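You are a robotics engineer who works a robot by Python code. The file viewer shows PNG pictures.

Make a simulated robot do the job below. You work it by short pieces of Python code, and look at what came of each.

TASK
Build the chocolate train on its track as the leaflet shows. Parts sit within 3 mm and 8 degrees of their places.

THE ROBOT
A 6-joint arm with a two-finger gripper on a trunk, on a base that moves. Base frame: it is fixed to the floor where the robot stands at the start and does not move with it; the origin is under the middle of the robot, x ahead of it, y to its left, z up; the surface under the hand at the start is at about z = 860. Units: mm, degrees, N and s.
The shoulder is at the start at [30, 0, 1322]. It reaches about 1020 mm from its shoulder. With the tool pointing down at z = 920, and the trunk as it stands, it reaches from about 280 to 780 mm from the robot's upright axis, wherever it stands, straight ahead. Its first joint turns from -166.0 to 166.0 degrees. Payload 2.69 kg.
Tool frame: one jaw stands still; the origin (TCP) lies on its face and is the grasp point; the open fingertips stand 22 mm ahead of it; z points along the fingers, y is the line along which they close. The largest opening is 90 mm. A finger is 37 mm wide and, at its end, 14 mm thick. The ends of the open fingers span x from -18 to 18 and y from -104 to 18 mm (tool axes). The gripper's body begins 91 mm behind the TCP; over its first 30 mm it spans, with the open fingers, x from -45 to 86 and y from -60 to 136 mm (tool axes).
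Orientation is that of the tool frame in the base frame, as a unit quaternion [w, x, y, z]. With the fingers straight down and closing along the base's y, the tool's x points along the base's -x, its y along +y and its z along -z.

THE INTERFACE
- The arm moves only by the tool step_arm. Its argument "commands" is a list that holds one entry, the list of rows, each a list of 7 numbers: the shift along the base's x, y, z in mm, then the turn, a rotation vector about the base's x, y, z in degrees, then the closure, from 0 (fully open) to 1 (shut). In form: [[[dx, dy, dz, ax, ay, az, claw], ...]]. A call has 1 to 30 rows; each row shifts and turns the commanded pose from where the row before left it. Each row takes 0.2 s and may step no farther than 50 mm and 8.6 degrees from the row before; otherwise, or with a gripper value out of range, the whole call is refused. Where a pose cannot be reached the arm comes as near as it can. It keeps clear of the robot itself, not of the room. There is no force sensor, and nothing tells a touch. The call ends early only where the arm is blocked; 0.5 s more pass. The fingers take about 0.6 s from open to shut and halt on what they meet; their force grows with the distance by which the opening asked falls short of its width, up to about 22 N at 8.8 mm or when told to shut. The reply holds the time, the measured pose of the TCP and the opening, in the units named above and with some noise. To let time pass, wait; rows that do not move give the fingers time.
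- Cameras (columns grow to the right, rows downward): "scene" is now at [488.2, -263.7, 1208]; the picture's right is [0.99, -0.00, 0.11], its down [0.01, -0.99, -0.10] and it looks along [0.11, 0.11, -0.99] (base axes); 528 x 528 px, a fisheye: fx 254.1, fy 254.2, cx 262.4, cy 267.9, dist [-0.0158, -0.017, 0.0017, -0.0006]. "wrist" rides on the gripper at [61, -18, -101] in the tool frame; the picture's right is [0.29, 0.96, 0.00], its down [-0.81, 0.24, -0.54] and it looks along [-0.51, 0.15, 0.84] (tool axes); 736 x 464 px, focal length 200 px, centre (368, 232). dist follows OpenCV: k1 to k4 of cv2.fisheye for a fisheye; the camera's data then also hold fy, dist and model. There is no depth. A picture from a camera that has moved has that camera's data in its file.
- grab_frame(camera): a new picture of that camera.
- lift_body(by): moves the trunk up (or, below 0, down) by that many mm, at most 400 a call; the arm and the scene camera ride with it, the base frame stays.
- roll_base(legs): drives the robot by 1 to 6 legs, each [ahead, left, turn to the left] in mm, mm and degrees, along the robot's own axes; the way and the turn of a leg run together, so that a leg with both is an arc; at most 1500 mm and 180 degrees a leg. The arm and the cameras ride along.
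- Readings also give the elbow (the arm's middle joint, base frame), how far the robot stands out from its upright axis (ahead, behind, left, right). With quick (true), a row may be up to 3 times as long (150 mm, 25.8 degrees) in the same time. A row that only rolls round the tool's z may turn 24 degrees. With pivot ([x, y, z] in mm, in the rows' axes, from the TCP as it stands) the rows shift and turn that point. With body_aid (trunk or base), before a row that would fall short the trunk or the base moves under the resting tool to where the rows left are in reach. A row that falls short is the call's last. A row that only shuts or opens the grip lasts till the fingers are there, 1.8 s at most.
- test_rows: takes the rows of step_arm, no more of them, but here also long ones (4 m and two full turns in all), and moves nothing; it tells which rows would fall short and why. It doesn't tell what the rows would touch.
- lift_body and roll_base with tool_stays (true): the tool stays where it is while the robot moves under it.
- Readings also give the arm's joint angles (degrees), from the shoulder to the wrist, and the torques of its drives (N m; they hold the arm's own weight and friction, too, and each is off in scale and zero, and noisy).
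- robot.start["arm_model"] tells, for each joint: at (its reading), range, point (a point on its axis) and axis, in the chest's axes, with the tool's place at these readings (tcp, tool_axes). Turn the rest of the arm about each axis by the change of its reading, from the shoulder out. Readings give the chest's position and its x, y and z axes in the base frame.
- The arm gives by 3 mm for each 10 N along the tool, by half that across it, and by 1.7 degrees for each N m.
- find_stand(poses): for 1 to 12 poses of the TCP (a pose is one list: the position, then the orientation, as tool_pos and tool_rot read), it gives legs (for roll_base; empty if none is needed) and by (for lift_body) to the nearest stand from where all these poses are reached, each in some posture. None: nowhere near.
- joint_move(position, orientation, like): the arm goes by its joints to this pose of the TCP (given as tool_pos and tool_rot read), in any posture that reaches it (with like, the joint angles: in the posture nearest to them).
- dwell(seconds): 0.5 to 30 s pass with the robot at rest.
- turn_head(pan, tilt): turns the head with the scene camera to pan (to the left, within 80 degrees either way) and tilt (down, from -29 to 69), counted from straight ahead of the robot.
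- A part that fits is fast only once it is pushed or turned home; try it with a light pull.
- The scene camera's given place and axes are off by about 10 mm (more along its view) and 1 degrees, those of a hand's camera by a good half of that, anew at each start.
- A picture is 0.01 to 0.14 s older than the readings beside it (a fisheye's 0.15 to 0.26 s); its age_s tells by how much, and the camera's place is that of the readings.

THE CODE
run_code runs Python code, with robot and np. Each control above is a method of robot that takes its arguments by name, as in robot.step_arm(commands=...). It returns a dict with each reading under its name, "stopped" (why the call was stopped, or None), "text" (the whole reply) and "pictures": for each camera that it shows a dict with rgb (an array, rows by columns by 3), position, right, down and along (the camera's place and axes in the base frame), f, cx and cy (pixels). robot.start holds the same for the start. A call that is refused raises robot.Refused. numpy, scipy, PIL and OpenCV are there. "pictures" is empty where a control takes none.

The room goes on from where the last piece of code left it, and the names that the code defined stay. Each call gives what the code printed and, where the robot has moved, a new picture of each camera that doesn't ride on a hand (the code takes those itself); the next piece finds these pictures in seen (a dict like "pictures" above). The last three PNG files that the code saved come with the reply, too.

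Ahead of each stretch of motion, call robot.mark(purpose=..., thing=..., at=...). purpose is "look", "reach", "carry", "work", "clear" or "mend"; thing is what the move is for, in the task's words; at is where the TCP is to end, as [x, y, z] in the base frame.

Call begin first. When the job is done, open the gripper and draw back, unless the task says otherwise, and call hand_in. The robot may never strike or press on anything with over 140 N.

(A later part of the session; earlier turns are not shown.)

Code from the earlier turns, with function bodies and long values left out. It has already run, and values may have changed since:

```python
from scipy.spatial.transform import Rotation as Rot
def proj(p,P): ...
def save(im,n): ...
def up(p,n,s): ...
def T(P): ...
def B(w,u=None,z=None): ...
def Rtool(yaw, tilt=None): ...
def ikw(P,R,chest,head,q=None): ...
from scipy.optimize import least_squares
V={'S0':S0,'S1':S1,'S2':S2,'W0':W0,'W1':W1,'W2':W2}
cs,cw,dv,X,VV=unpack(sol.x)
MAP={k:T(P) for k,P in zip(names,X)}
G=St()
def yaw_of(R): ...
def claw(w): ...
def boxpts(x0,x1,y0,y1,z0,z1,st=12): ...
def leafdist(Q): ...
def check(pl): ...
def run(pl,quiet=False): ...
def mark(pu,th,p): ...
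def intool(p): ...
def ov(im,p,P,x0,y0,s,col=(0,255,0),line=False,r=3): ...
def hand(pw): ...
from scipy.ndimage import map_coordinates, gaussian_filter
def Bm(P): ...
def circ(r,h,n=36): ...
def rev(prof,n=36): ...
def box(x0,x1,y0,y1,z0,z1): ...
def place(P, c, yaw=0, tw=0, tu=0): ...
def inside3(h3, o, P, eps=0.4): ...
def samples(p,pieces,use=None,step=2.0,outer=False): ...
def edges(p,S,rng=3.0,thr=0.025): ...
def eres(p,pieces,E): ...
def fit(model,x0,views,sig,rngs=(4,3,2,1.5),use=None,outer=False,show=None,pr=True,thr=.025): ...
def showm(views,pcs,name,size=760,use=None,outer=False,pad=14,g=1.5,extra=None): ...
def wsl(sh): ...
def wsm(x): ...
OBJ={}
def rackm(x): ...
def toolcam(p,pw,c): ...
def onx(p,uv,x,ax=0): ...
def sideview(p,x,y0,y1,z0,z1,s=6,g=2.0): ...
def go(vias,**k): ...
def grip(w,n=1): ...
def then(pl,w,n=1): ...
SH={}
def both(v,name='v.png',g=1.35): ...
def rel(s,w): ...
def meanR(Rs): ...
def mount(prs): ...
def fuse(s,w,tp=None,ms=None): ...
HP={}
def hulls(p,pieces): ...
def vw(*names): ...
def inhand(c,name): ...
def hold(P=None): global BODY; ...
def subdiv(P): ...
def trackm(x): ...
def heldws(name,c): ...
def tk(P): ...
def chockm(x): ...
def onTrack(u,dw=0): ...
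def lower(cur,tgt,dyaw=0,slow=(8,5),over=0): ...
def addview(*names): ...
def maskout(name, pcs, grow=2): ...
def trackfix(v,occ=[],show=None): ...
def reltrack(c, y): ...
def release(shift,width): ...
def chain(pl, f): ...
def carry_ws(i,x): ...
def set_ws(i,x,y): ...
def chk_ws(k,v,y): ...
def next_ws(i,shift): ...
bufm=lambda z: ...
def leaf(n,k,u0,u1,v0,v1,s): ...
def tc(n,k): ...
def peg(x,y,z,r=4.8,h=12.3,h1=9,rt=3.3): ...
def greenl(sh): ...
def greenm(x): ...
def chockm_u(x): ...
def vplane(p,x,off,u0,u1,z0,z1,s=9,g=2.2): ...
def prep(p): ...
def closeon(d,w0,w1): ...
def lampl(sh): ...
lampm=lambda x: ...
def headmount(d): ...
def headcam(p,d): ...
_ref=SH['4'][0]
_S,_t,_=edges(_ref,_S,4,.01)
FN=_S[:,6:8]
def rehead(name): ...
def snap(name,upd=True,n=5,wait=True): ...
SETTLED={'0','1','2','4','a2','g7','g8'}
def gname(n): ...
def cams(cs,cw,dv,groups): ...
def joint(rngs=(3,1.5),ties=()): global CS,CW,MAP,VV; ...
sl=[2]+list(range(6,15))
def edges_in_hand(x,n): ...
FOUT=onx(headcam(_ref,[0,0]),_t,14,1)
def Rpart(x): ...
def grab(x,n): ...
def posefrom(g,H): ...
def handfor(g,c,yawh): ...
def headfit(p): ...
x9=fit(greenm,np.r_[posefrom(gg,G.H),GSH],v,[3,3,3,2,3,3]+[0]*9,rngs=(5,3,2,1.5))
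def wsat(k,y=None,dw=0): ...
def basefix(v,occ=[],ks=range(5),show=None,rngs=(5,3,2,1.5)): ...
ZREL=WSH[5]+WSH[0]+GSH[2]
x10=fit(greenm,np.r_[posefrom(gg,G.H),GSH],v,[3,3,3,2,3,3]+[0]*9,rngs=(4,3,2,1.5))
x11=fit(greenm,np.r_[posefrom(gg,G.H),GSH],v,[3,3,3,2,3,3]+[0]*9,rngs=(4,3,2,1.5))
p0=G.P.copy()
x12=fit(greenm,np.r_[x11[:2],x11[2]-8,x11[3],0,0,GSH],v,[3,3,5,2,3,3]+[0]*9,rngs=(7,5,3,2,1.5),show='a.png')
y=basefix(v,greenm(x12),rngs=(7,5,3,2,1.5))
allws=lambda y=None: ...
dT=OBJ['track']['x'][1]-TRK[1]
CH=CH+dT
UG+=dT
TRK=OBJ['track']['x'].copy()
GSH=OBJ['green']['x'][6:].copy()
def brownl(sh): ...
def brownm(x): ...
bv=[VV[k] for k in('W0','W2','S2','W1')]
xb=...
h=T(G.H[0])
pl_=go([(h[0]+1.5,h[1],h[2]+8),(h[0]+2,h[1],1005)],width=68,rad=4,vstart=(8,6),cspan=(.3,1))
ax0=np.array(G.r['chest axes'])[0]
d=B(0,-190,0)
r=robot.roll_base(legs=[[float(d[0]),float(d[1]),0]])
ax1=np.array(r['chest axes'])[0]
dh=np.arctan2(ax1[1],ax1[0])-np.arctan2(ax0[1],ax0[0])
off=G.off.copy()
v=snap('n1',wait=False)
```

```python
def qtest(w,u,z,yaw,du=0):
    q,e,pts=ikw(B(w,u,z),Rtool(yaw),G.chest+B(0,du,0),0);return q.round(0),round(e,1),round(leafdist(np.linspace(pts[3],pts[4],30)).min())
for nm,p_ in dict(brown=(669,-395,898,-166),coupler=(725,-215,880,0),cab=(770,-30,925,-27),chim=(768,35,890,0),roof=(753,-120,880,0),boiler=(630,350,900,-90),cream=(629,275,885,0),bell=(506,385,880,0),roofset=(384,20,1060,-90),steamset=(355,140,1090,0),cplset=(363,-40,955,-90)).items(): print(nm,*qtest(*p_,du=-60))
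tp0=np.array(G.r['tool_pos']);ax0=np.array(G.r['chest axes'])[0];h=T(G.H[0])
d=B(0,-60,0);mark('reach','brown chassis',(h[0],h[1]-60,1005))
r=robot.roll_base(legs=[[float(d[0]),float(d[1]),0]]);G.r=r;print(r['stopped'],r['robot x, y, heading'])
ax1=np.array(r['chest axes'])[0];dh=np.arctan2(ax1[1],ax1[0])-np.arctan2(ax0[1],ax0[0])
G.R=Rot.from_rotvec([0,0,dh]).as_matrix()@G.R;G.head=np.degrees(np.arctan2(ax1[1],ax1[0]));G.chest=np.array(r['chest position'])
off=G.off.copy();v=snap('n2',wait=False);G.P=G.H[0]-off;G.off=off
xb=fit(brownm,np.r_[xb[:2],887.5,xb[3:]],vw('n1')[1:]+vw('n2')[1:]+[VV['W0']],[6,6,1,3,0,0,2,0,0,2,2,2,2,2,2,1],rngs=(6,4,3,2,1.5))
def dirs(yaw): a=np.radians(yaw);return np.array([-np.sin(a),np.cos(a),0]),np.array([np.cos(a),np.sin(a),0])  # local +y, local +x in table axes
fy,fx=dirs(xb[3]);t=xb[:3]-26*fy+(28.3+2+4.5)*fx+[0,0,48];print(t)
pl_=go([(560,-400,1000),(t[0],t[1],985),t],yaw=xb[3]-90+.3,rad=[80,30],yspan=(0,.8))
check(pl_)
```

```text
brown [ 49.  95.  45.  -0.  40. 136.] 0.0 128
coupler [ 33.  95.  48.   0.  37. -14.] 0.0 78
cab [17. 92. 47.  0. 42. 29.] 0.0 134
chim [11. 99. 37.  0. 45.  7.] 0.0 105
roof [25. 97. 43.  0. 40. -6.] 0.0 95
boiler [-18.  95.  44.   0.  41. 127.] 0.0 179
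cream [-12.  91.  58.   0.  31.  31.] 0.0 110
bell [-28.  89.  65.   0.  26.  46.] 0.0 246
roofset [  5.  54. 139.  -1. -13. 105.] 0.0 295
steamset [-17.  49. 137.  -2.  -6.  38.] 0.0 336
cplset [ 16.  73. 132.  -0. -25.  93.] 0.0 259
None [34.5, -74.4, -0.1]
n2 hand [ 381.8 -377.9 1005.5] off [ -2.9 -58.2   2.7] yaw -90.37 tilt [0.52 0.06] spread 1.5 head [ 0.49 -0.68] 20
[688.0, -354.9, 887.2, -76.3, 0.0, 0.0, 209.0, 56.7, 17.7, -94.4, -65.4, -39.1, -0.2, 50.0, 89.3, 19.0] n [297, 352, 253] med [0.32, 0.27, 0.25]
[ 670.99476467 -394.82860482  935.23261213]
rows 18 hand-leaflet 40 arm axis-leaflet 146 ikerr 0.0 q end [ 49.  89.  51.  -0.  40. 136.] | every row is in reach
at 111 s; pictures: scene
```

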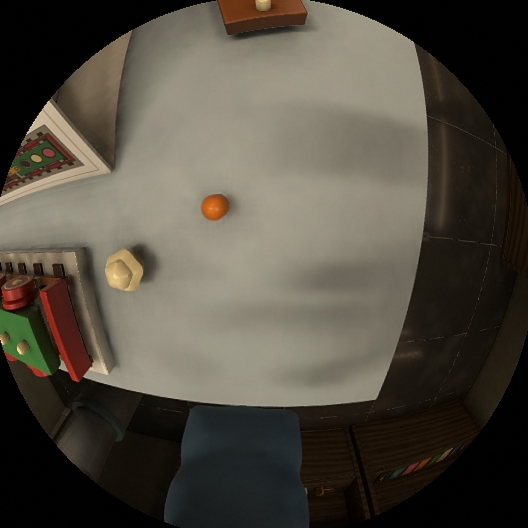

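```python
def blue(p):
    if 'blu' not in p:
        r=gaussian_filter(p['rgb'].astype(np.float32),(.6,.6,0));p['blu']=r[...,2]-r[...,0]*1.0,np.log(r[...,2]+4)-np.log(r[...,0]+4)
    return p['blu']
_hf0=headfit
def headfit(p):
    bl=blue(p)[1];best=(-1,None)
    for d0 in np.arange(-1.5,1.51,.1):
        for d1 in np.arange(-1.6,1.61,.1):
            a=proj(headcam(p,[d0,d1]),FOUT);qi=a-FN*1.8;qo=a+FN*1.8
            g=map_coordinates(bl,[qi[:,1],qi[:,0]],order=1)-map_coordinates(bl,[qo[:,1],qo[:,0]],order=1)
            sc=g[:-22].mean()+g[-22:].mean()
            if sc>best[0]: best=(sc,np.array([d0,d1]))
    d=best[1]
    for rg in(1.5,1.25):
        S=np.c_[np.arange(len(FOUT)),np.zeros((len(FOUT),3)),proj(headcam(p,d),FOUT),FN];S2,t,w=edges(p,S,rg,.012);i=S2[:,0].astype(int)
        f=lambda e:np.r_[np.sum((proj(headcam(p,e),FOUT[i])-t)*FN[i],1)/.3,(e-best[1])/.1]
        d=least_squares(f,d,loss='cauchy').x
    return d,int(np.sum(np.abs(f(d)[:-2])<1.5))
for n in('h2','g8','g12','n1','n2'): print(n,headfit(SH[n][0]))
rehead('n1');rehead('n2');G.hd=np.array([.07,-.65])
mark('reach','brown chassis',t-[0,0,35]);run(pl_);v=snap('k1');up(v[0],'s.png',2.5)
xb=fit(brownm,xb,v,[6,6,3,3,0,0,3,0,0,2,2,2,2,2,2,1],rngs=(8,5,3,2,1.5),show='a.png')
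save(vplane(v[0],xb,24.5,-110,110,-40,8,7),'b.png')
```

```text
h2 (array([ 0.32530735, -0.02249385]), 48)
g8 (array([-0.06776388, -0.12009326]), 51)
g12 (array([ 0.47825231, -0.66408709]), 40)
n1 (array([ 0.47679635, -0.64313107]), 29)
n2 (array([ 0.47175589, -0.64256547]), 31)
t 115.3 cmd [ 672.1 -396.2  933. ] meas-cmd [-1.3  3.4  1. ] rot [ 0.22  0.07 -0.4 ] grip 67.2 q [49.3, 87.7, 0.0, 53.8, 0.3, 38.4, 135.5] tq [-1.4, -35.78, 2.28, -6.37, 0.28, 0.09, -0.52] chest [41.3, -80.8, 1466.0]
k1 hand [ 671.4 -393.7  934.4] off [-0.7  2.5  1.4] yaw -166.36 tilt [ 0.26 -0.35] spread 1.2 head [ 0.06 -0.85] 49
[685.1, -356.3, 889.1, -76.3, 0.0, 0.0, 201.8, 56.7, 17.7, -90.9, -62.4, -36.1, 1.8, 50.4, 93.3, 18.4] n [464, 438] med [0.26, 0.21]
at 116 s; pictures: scene, s.png, a.png, b.png
```

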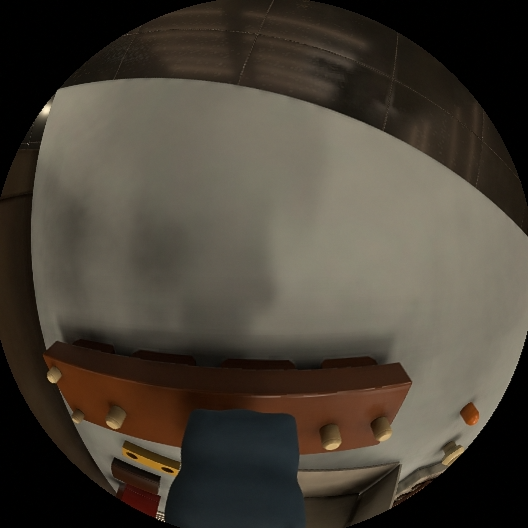

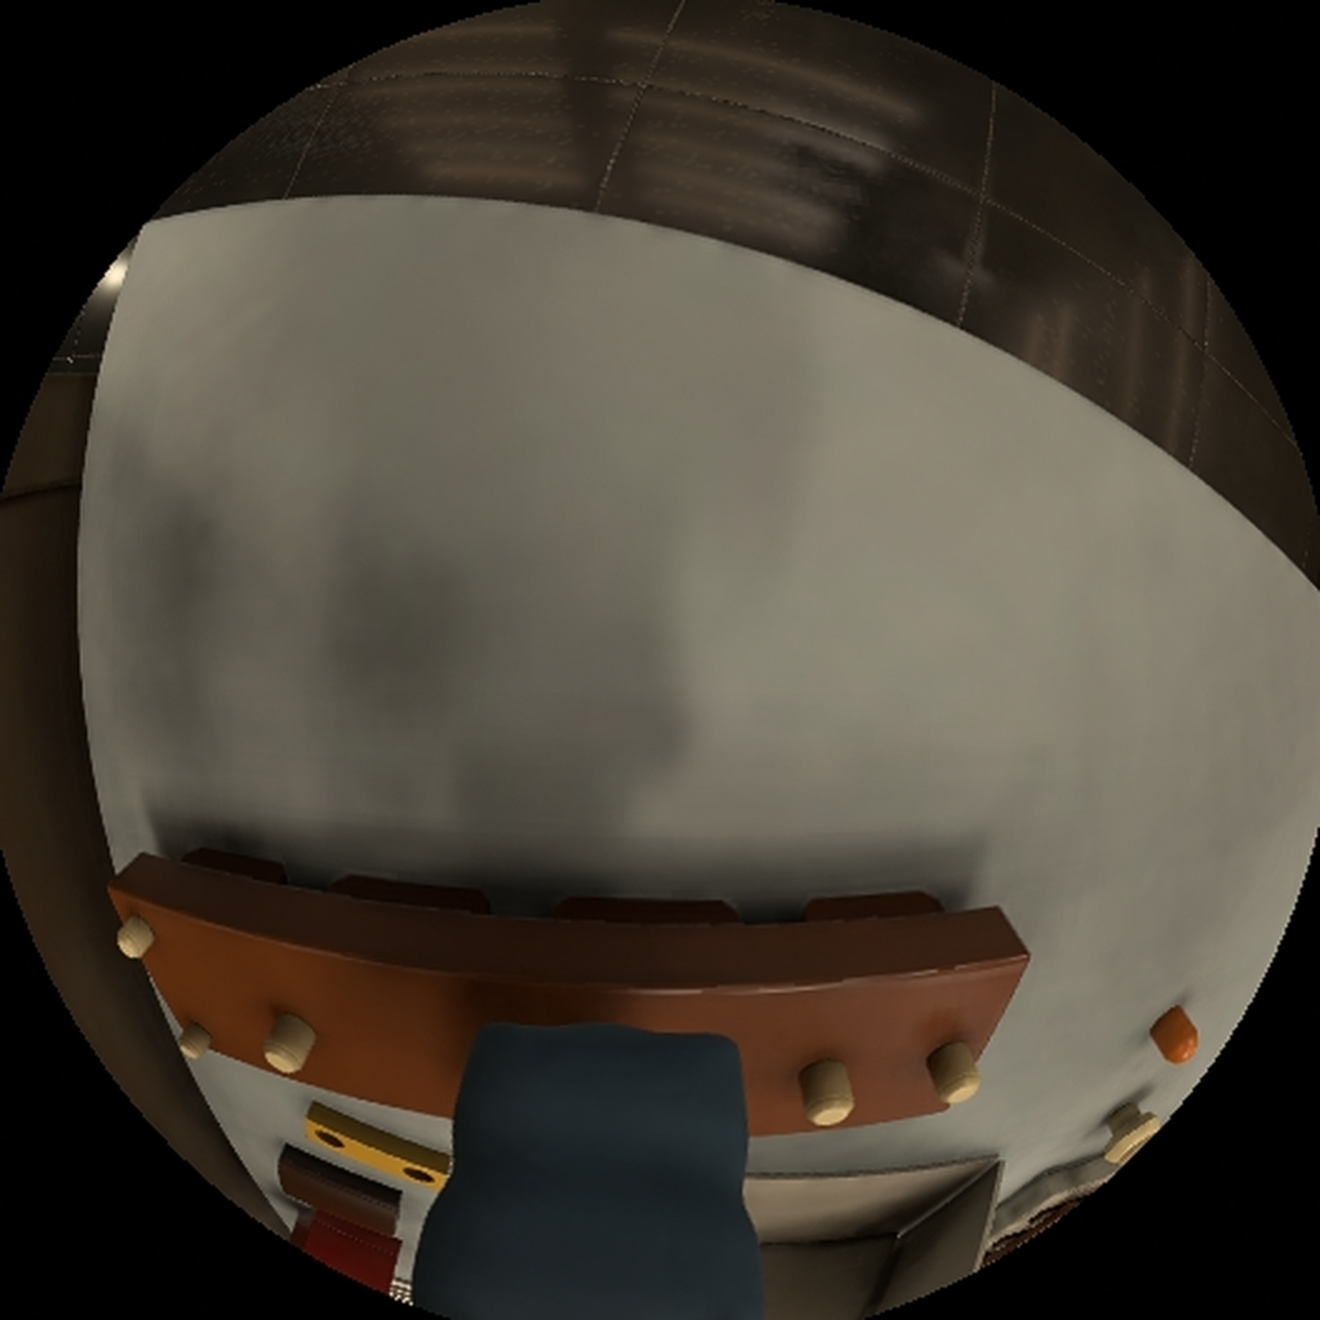

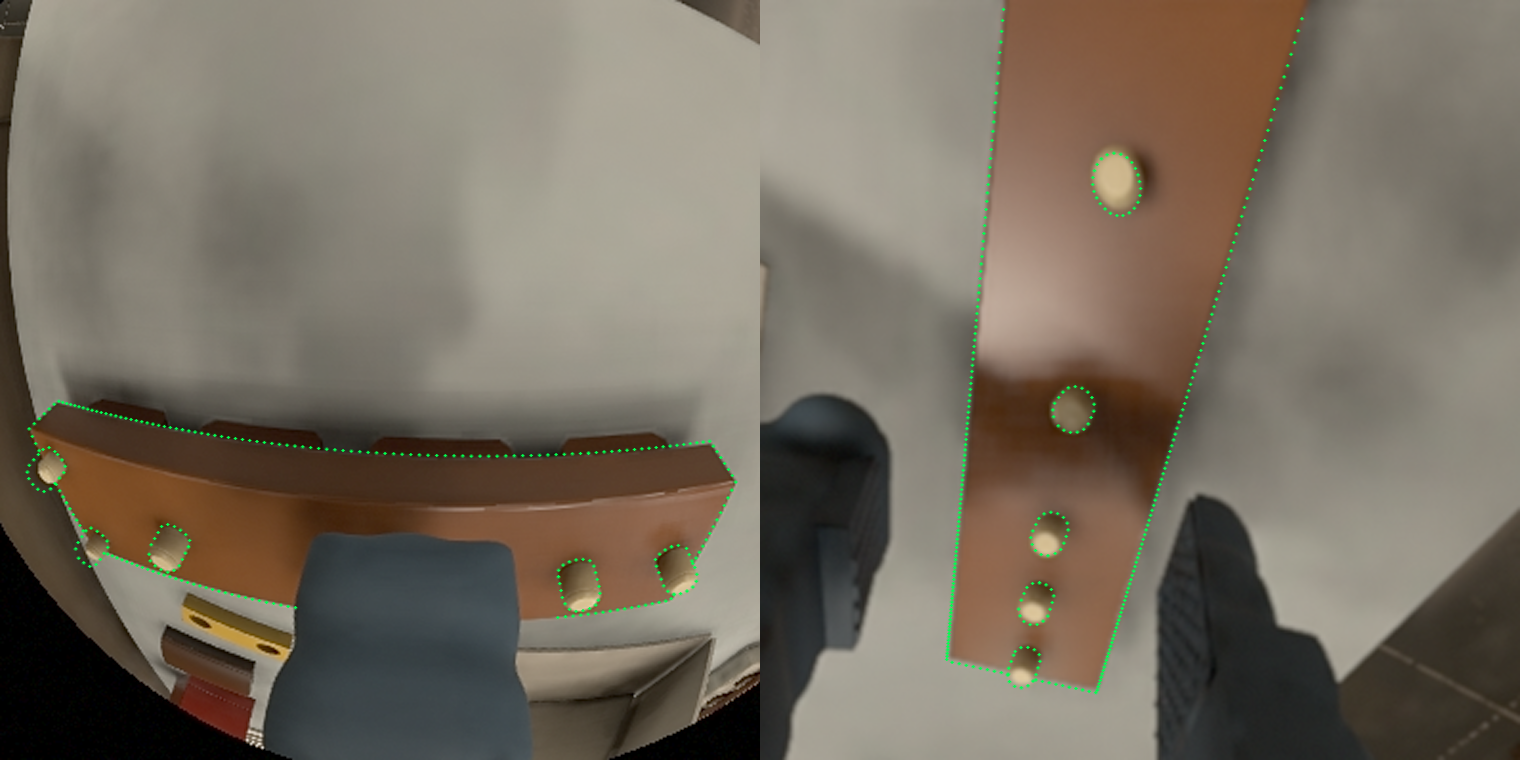

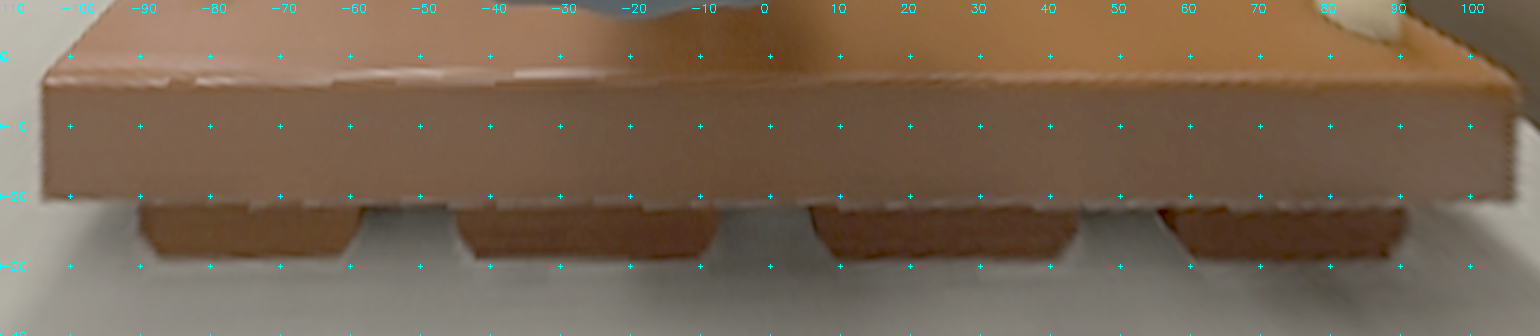

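```python
_tref=_t.copy()
def renew():
    global FOUT
    FOUT=onx(headcam(_ref,[0,0]),_tref,14,1)
renew()
for n in('h2','g8','g12'): print(n,headfit(SH[n][0]))
for n in('n1','n2','k1'): print(rehead(n))
v=vw('k1')
def brownl(sh):
    L,W,t,p1,p2,p3,p4,p5,p6,pw,lr,lh=sh;pg=GSH[5:]
    return [box(-W/2,W/2,-L/2,L/2,-t,0)]+[peg(0,p,0,*pg) for p in(p1,p2,p3,p4,p5)]+[peg(s*pw,p6,0,lr,lh,lh-2.4,lr-1) for s in(1,-1)]
xb=fit(brownm,np.r_[xb[:6],205,xb[7:14],92,19,4,10],v,[6,6,3,3,0,0,3,0,0,2,2,2,2,2,3,1,1,2],rngs=(5,3,2,1.5),show='a.png')
fit(brownm,xb,v[1:],[6,6,3,3,0,0]+[0]*12,rngs=(3,2,1.5));fit(brownm,xb,v[:1],[6,6,3,3,0,0]+[0]*12,rngs=(3,2,1.5))
save(vplane(v[0],xb,24.5,-110,110,-40,8,7),'b.png')
```

```text
h2 (array([-0.08410609,  0.01255417]), 50)
g8 (array([-0.48588366, -0.08227507]), 49)
g12 (array([ 0.07302676, -0.65509085]), 48)
(array([ 0.08, -0.65]), 32)
(array([ 0.08, -0.65]), 35)
(array([-0.37, -0.82]), 48)
[685.6, -356.3, 887.0, -76.4, 0.0, 0.0, 205.4, 56.7, 17.7, -92.2, -63.4, -37.7, 0.9, 50.9, 92.7, 18.7, 3.9, 9.0] n [484, 443] med [0.15, 0.12]
[685.9, -356.2, 887.3, -76.3, 0.0, 0.0, 205.4, 56.7, 17.7, -92.2, -63.4, -37.7, 0.9, 50.9, 92.7, 18.7, 3.9, 9.0] n [443] med [0.15]
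[685.4, -356.3, 887.0, -76.5, 0.0, 0.0, 205.4, 56.7, 17.7, -92.2, -63.4, -37.7, 0.9, 50.9, 92.7, 18.7, 3.9, 9.0] n [484] med [0.14]
at 116 s; pictures: a.png, b.png
```

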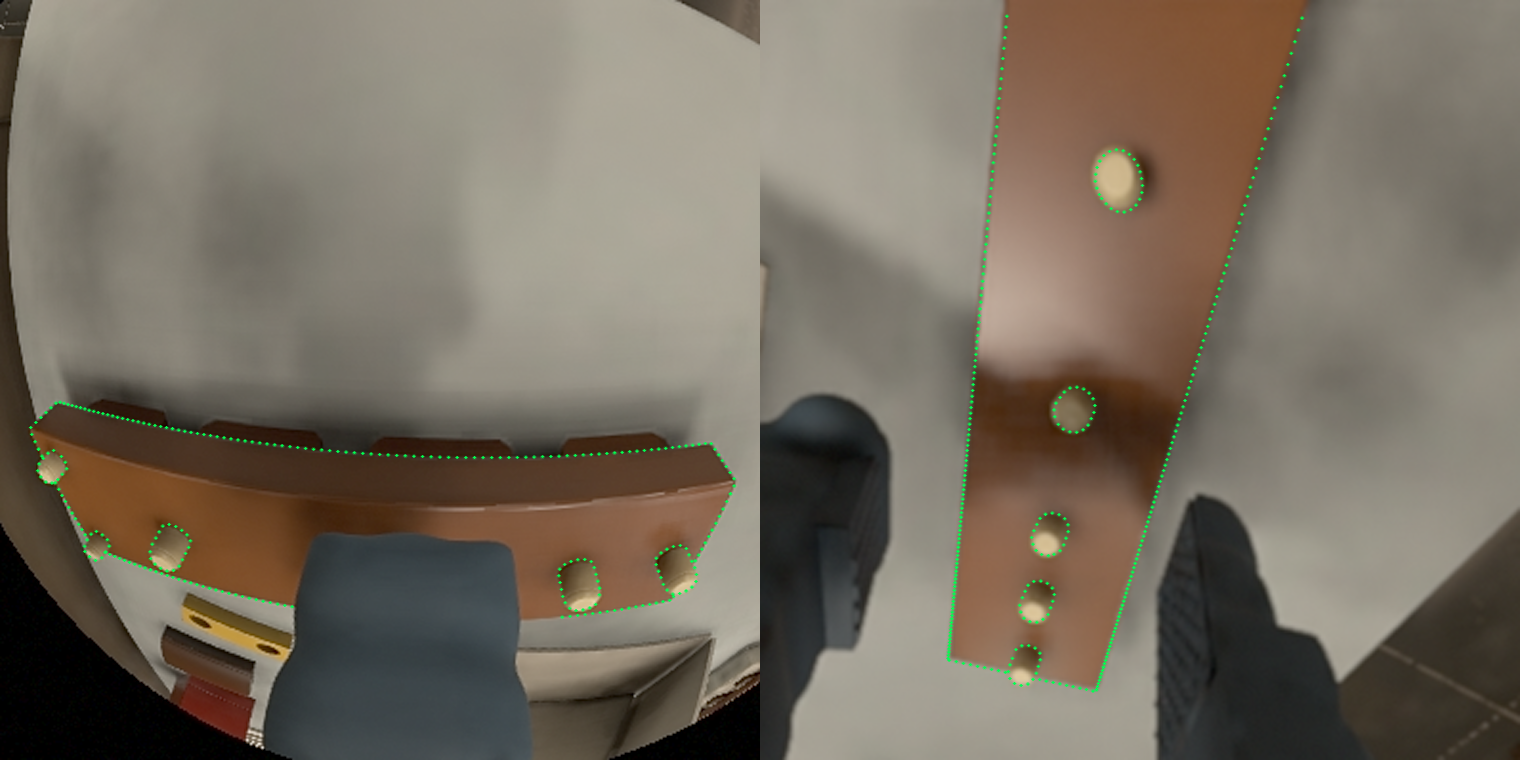

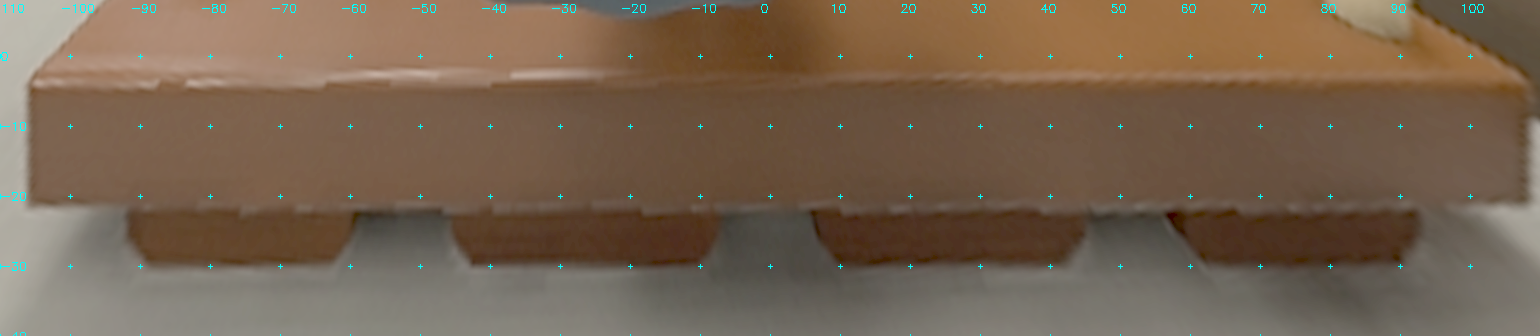

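```python
BSH=xb[6:].copy();ZT=858.2
for n,x0 in(('g2',np.r_[337,385,888,-.5,0,0]),('g8',np.r_[339,385,888,-.5,0,0])):
    xx=fit(greenm,np.r_[x0,GSH],vw(n),[3,3,3,1,1,3]+[0]*9,rngs=(5,3,2,1.5),pr=False);ih=inhand(xx,n);print(n,ih.round(1),'side',round(ih[1]+GSH[1]/2,1))
    if n=='g2': TIP=ih[2]+.5
FACE=ih[1]+GSH[1]/2-.5;print(TIP,FACE)
fy,fx=dirs(xb[3]);t=xb[:3]-26*fy+(28.35-FACE+3.5)*fx+[0,0,TIP-12.3];print(t)
pl_=go([(t[0],t[1],t[2]+20),t],yaw=xb[3]-90+.35,rad=8,v=16,acc=7,vend=(14,6),yspan=(0,.5))
mark('reach','brown chassis',t);run(pl_);v=snap('k2')
xl=fit(brownm,xb,v,[3,3,3,1,0,0]+[0]*12,rngs=(5,3,2,1.5));ih=inhand(xl,'k2');print(ih.round(1),'gap',round(FACE-ih[1]-28.35,1))
assert TIP-14.5<ih[2]<TIP-10.5 and .5<FACE-ih[1]-28.35<6.5
closeon(-Bm(fx)*(FACE-ih[1]-28.35-.4),60,48);v=snap('k3',wait=False);both(v)
xl=fit(brownm,xl,v,[3,3,3,1,2,3]+[0]*12,rngs=(5,3,2,1.5));print(inhand(xl,'k3').round(1))
```

```text
g2 [  1.6 -28.4  24.2] side -0.0
g8 [  2.6 -28.4  11.2] side -0.1
24.71723411814501 -0.6069369074414865
[ 667.90861425 -393.95529264  899.46485199]
t 117.4 cmd [ 668.6 -396.4  898.1] meas-cmd [-0.5  1.1  0.3] rot [ 0.22  0.06 -0.33] grip 67.2 q [49.4, 92.7, 0.0, 48.5, 0.3, 38.6, 135.4] tq [-1.78, -35.39, 2.69, -6.6, 0.3, 0.2, -0.45] chest [41.2, -81.0, 1466.0]
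k2 hand [ 668.1 -394.5  899.5] off [-0.5  1.9  1.4] yaw -166.35 tilt [ 0.42 -0.29] spread 0.8 head [-0.35 -0.82] 49
[685.8, -356.7, 887.2, -76.3, 0.0, 0.0, 205.4, 56.7, 17.7, -92.2, -63.4, -37.7, 0.9, 50.9, 92.7, 18.7, 3.9, 9.0] n [335, 570] med [0.23, 0.13]
[ 26.1 -32.5  12.7] gap 3.5
t 118.9 cmd [ 667.9 -393.4  898.1] meas-cmd [-1.7  1.3  6.4] rot [ 1.46  0.31 -0.21] grip 51.4 q [49.6, 92.5, 0.0, 48.1, 1.9, 40.2, 134.0] tq [-1.64, -27.62, 2.15, -4.65, 0.04, -0.5, -0.51] chest [40.0, -80.9, 1465.4]
k3 hand [ 667.1 -391.4  904.7] off [-0.8  2.   6.6] yaw -166.28 tilt [ 1.76 -0.03] spread 1.7 head [-0.34 -0.82] 49
[685.2, -356.3, 889.0, -76.1, -5.0, -1.1, 205.4, 56.7, 17.7, -92.2, -63.4, -37.7, 0.9, 50.9, 92.7, 18.7, 3.9, 9.0] n [360, 484] med [0.18, 0.2]
[ 25.9 -29.3  16.7]
at 119 s; pictures: scene, v.png
```

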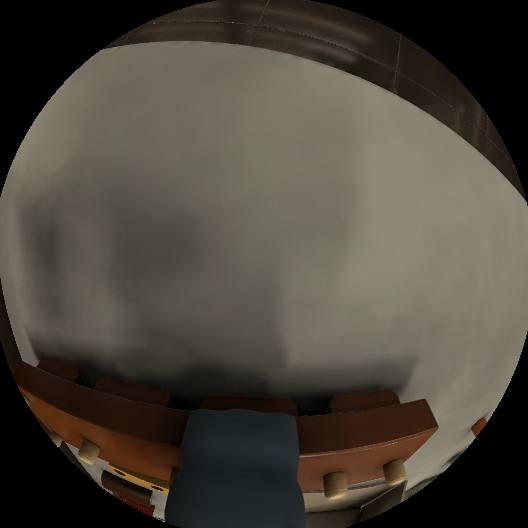

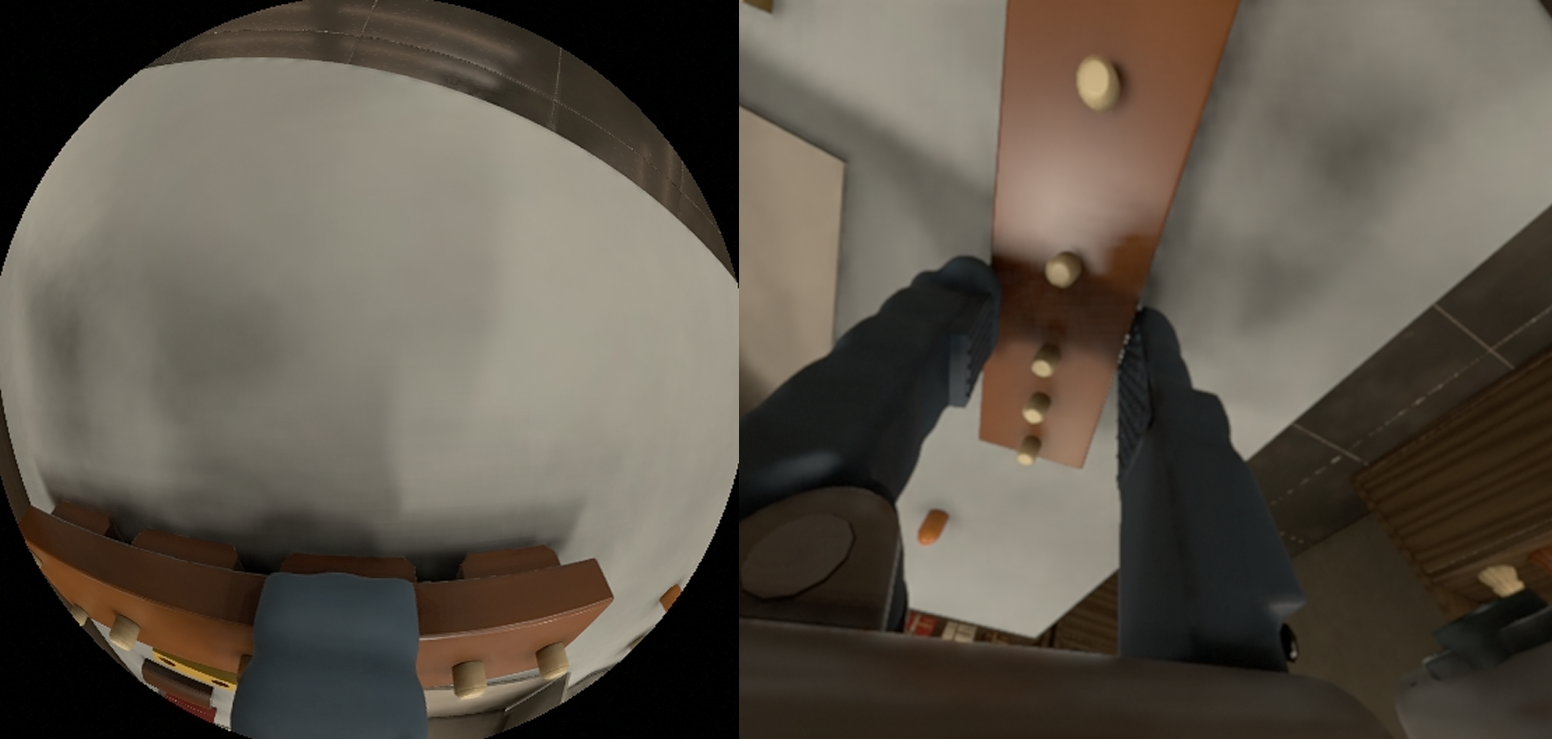

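```python
mark('mend','brown chassis',(668,-392,896.5))
p0=G.P.copy();out=Bm(fx)*3.3
run([(p0+B(0,0,4),G.R,claw(51)),(p0+B(0,0,8),G.R,claw(54)),(p0+B(0,0,10),G.R,claw(57)),(p0+B(0,0,10),G.R,claw(67)),(p0+out+B(0,0,8),G.R,claw(67)),(p0+out+B(0,0,2),G.R,claw(67)),(p0+out+B(0,0,-3.3),G.R,claw(67))])
v=snap('k4');both(v)
xl=fit(brownm,xb,v,[5,5,3,2,1,1]+[0]*12,rngs=(9,7,5,3,2,1.5),show='a.png');ih=inhand(xl,'k4');print(ih.round(1),'gap',round(FACE-ih[1]-28.35,1))
```

```text
t 121.0 cmd [ 668.6 -396.6  894.8] meas-cmd [-2.   1.8  0.1] rot [ 0.11  0.03 -0.21] grip 67.2 q [49.4, 93.5, 0.0, 47.6, 0.1, 38.8, 135.5] tq [-1.73, -36.3, 2.32, -6.07, 0.25, 0.1, -0.45] chest [40.7, -81.2, 1466.3]
k4 hand [ 667.6 -394.5  896.2] off [-1.1  2.   1.4] yaw -166.36 tilt [ 0.32 -0.15] spread 0.7 head [-0.36 -0.82] 48
[686.1, -356.2, 887.5, -76.0, 0.0, 0.2, 205.4, 56.7, 17.7, -92.2, -63.4, -37.7, 0.9, 50.9, 92.7, 18.7, 3.9, 9.0] n [310, 593] med [0.22, 0.15]
[ 27.  -32.9   9. ] gap 3.9
at 121 s; pictures: scene, v.png, a.png
```

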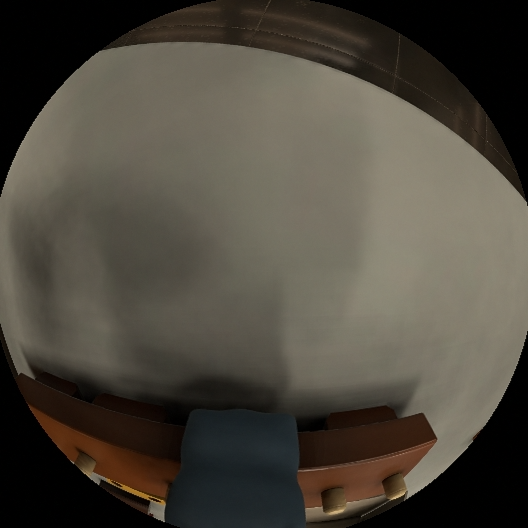

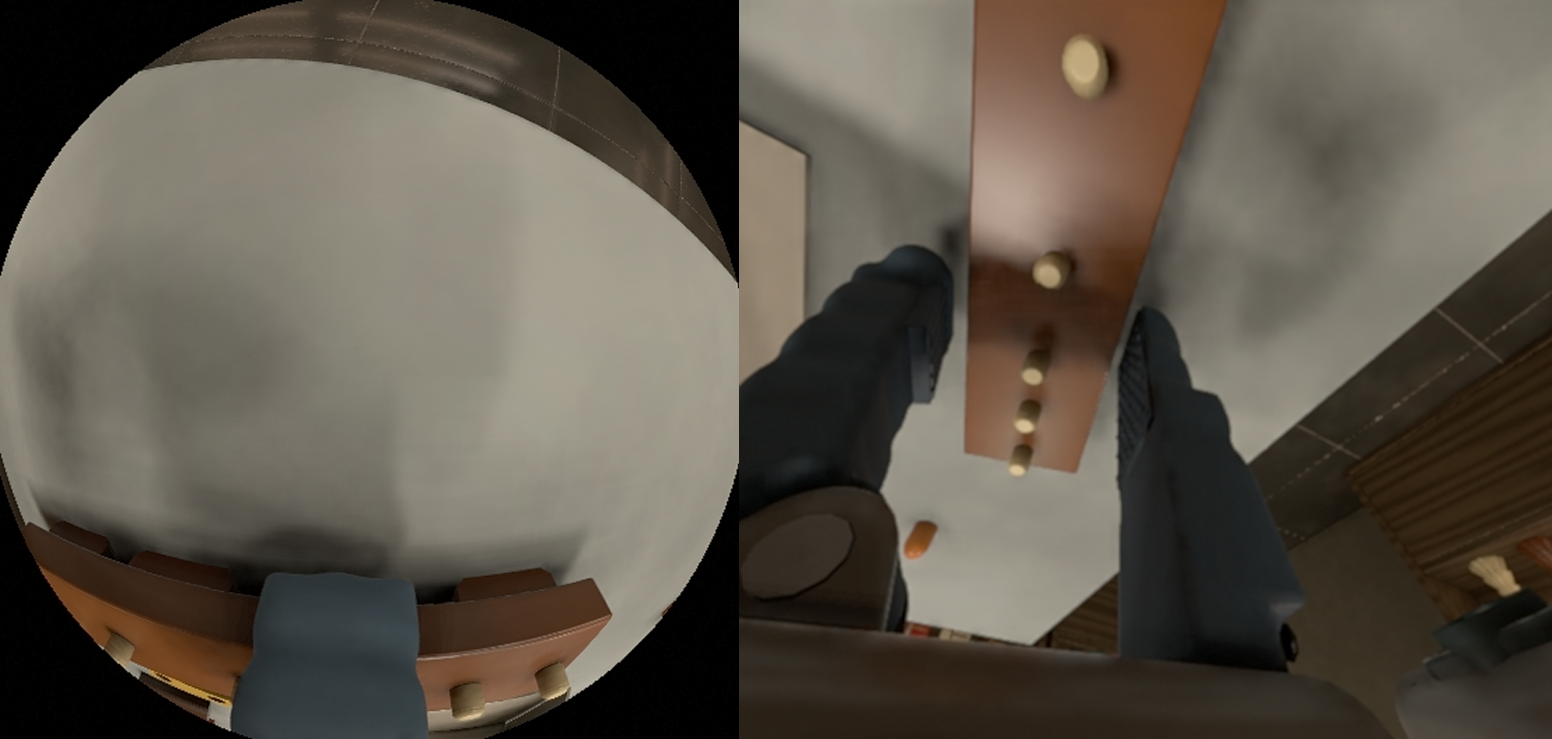

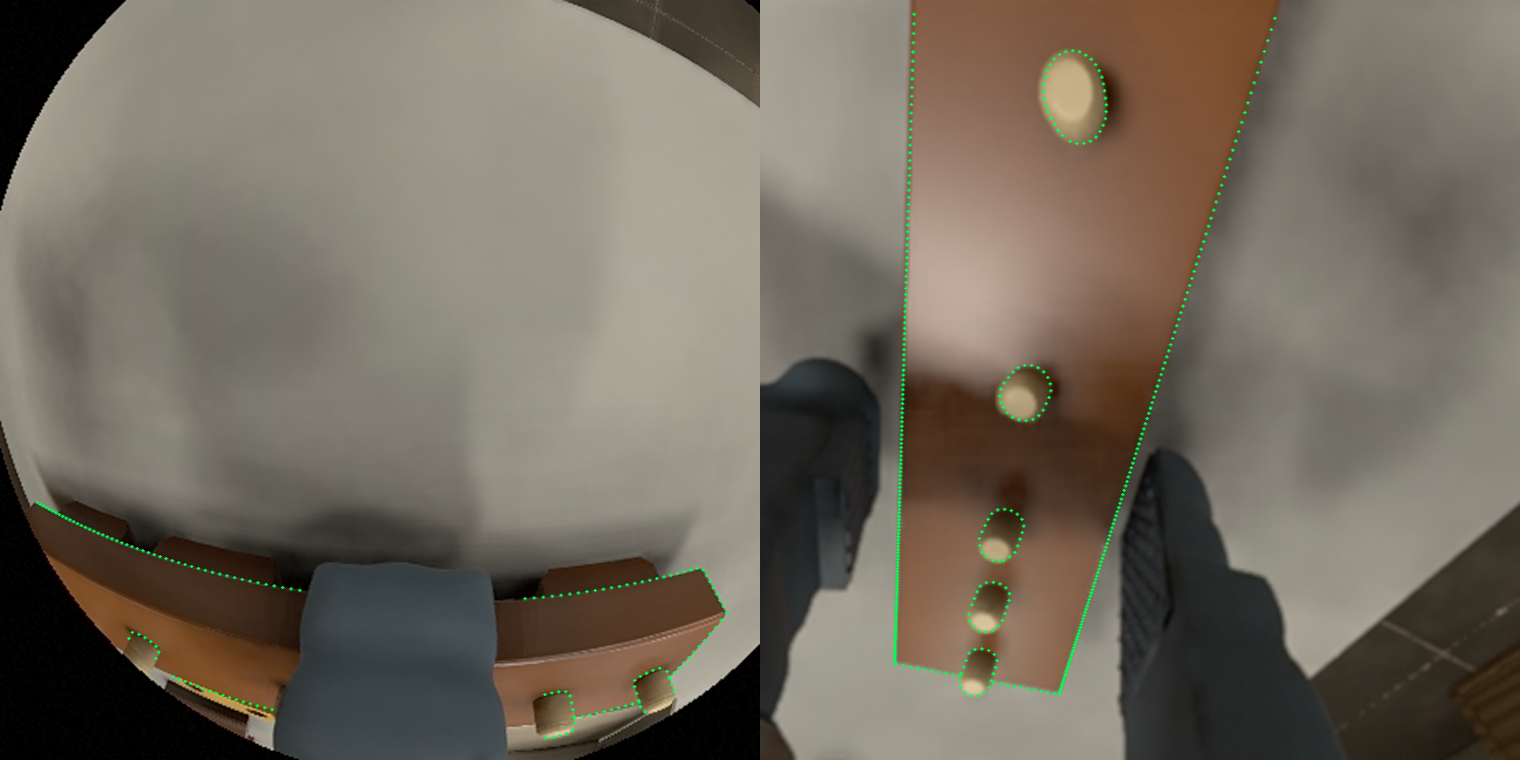

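```python
mark('reach','brown chassis',(667,-391,896.2))
closeon(-Bm(fx)*3.4+Bm(fy)*.6,60,48);v=snap('k5',wait=False);both(v)
xl=fit(brownm,xl,v,[3,3,3,1,2,3]+[0]*12,rngs=(5,3,2,1.5));print(inhand(xl,'k5').round(1))
```

```text
t 122.5 cmd [ 668.4 -393.1  894.8] meas-cmd [-1.7  1.7 -0.1] rot [ 0.22  0.06 -0.21] grip 57.7 q [49.2, 93.2, 0.0, 48.2, 0.1, 38.6, 135.7] tq [-2.18, -33.52, 2.3, -5.42, 0.34, 0.21, -0.51] chest [40.3, -81.1, 1466.3]
k5 hand [ 667.9 -390.8  896.1] off [-0.6  2.3  1.3] yaw -166.27 tilt [ 0.42 -0.1 ] spread 1.2 head [-0.35 -0.82] 49
[687.2, -356.5, 887.4, -75.7, -0.0, 0.1, 205.4, 56.7, 17.7, -92.2, -63.4, -37.7, 0.9, 50.9, 92.7, 18.7, 3.9, 9.0] n [337, 562] med [0.25, 0.18]
[ 26.9 -28.7   9. ]
at 123 s; pictures: scene, v.png
```

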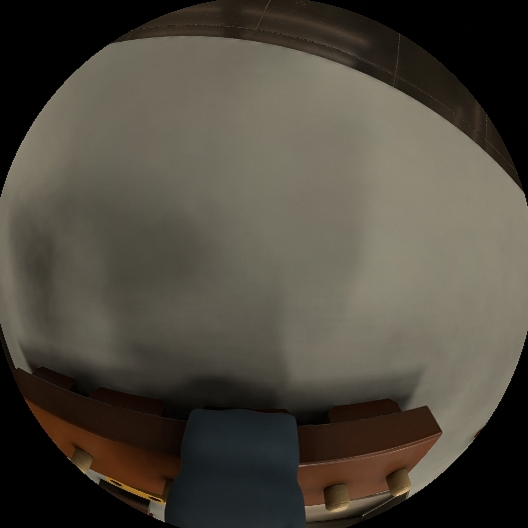

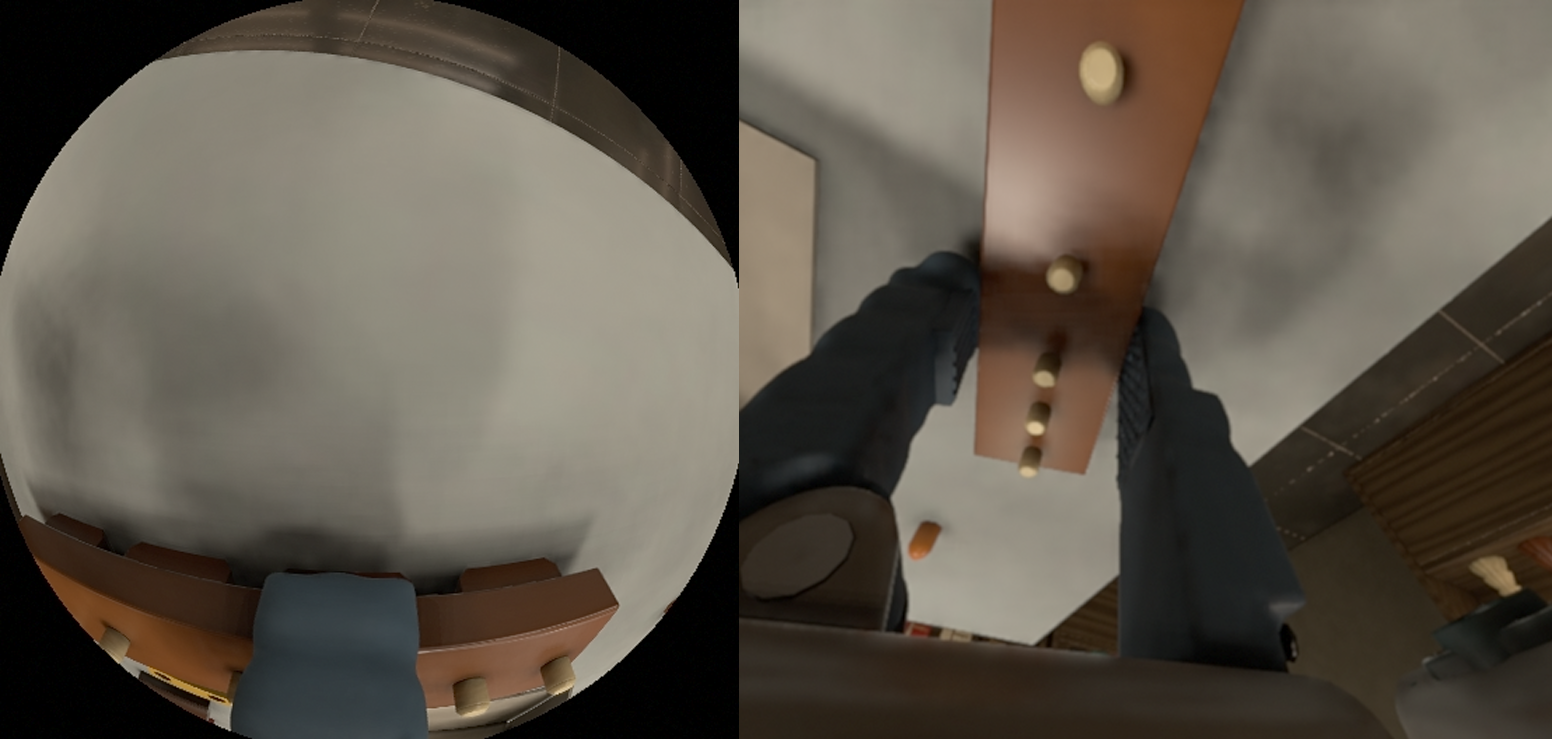

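```python
gb=grab(xl,'k5');P,R=HP['k5'];hold((place(boxpts(-29,29,-103,103,-30,12),xl[:3],xl[3])-P)@R);h=T(P)
UB=CH[:3].mean();yh=TRK[3]-(xl[3]-yaw_of(R));t=handfor(gb,np.r_[onTrack(UB),TRK[2]+ZREL+30],yh);print(t,yh,UB)
mark('carry','brown chassis',t-[0,0,18])
run(go([(h[0],h[1],935)],vstart=(12,6),acc=8));v=snap('k6')
x_=fit(brownm,np.r_[posefrom(gb,G.H),BSH],v,[3,3,3,2,4,4]+[0]*12,rngs=(7,5,3,2,1.5));print(grab(x_,'k6')[0].round(1))
assert abs(x_[4])<2.5 and abs(x_[5])<2.5
G.off=B(-1.5,1,2)
pl_=go([(650,-391,1005),(400,-375,1008),(385,-150,1008),(t[0],t[1],1008),t],yaw=yh+.3,rad=[50,130,100,25],yspan=(.2,.65),acc=10)
if check(pl_):
    run(pl_);v=snap('k7');both(v)
    x7=fit(brownm,np.r_[posefrom(gb,G.H),BSH],v,[3,3,3,2,4,4]+[0]*12,rngs=(7,5,3,2,1.5));print(grab(x7,'k7')[0].round(1))
    greenon=lambda y:[place(place_l,y[:3],y[3]) for place_l in [(Q*[-1,-1,1])+[-.7,UG+.6-TRK[1],ZREL+.7] for Q in greenl(GSH)]]
    y=basefix(v,brownm(x7)+greenon(TRK),rngs=(8,5,3,2,1.5),show='a.png');print(reltrack(x7,y).round(1)-[0,UB,ZREL],'yaw',round(x7[3]-y[3],2))
```

```text
[382.39665676  44.03268362 971.00121623] -90.97332651813987 71.43232290094123
t 124.0 cmd [ 668.4 -393.1  933.7] meas-cmd [-1.1  2.   0.4] rot [ 0.36 -0.01 -0.33] grip 57.7 q [49.3, 86.8, 0.0, 55.7, 0.7, 37.5, 135.1] tq [-2.01, -36.44, 2.2, -6.75, 0.26, 0.28, -0.38] chest [41.0, -81.5, 1466.2]
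k6 hand [ 667.6 -391.   935.2] off [-0.8  2.1  1.5] yaw -166.28 tilt [ 0.68 -0.31] spread 0.9 head [-0.36 -0.82] 49
[686.9, -356.6, 926.6, -75.8, -0.1, -0.2, 205.4, 56.7, 17.7, -92.2, -63.4, -37.7, 0.9, 50.9, 92.7, 18.7, 3.9, 9.0] n [308, 554] med [0.19, 0.19]
[ 26.9 -28.7   9.1]
rows 28 hand-leaflet 2 arm axis-leaflet 147 ikerr 0.0 q end [  1.  69. 130.  -0. -19. 109.] | every row is in reach
at 124 s; pictures: scene
```

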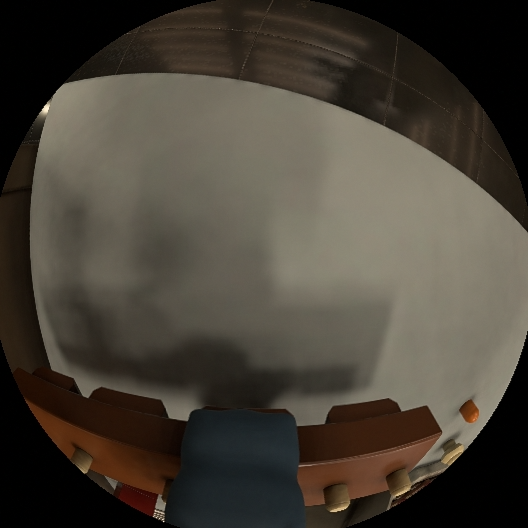

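```python
pl_=go([(650,-398,1005),(375,-410,1008),(380,-150,1008),(t[0],t[1],1008),t],yaw=yh+.3,rad=[50,110,100,25],yspan=(.2,.62),acc=10)
if check(pl_):
    run(pl_);v=snap('k7');both(v)
    x7=fit(brownm,np.r_[posefrom(gb,G.H),BSH],v,[3,3,3,2,4,4]+[0]*12,rngs=(7,5,3,2,1.5));print(grab(x7,'k7')[0].round(1))
    greenon=lambda y:[place(Q*[-1,-1,1]+[-.7,UG+.6-TRK[1],ZREL+.7],y[:3],y[3]) for Q in greenl(GSH)]
    y=basefix(v,brownm(x7)+greenon(TRK),rngs=(8,5,3,2,1.5),show='a.png');print(reltrack(x7,y).round(1)-[0,UB,ZREL],'yaw',round(x7[3]-y[3],2))
```

```text
rows 30 hand-leaflet 23 arm axis-leaflet 147 ikerr 0.2 q end [  1.  69. 130.  -0. -19. 109.] | every row is in reach
t 131.6 cmd [383.9  43.  969. ] meas-cmd [-0.6  2.   1. ] rot [ 0.43  0.4  -0.28] grip 57.7 q [0.9, 68.9, 0.0, 130.3, -1.4, -19.1, 109.9] tq [-2.25, -24.29, 2.26, 4.49, 0.07, 0.34, -0.45] chest [43.0, -77.6, 1466.2]
k7 hand [382.7  45.  969.9] off [-1.2  1.9  0.9] yaw -90.99 tilt [0.52 0.21] spread 1.2 head [ 0.08 -0.66] 40
[354.4, 72.5, 961.7, -0.0, 0.0, 0.5, 205.4, 56.7, 17.7, -92.2, -63.4, -37.7, 0.9, 50.9, 92.7, 18.7, 3.9, 9.0] n [352, 512] med [0.18, 0.27]
[ 27.  -28.8   8.6]
track seen at [ 0.69  0.48  0.4  -0.08]
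[-0.3         0.5676771  29.24460951] yaw 0.46
at 132 s; pictures: scene, v.png, a.png
```

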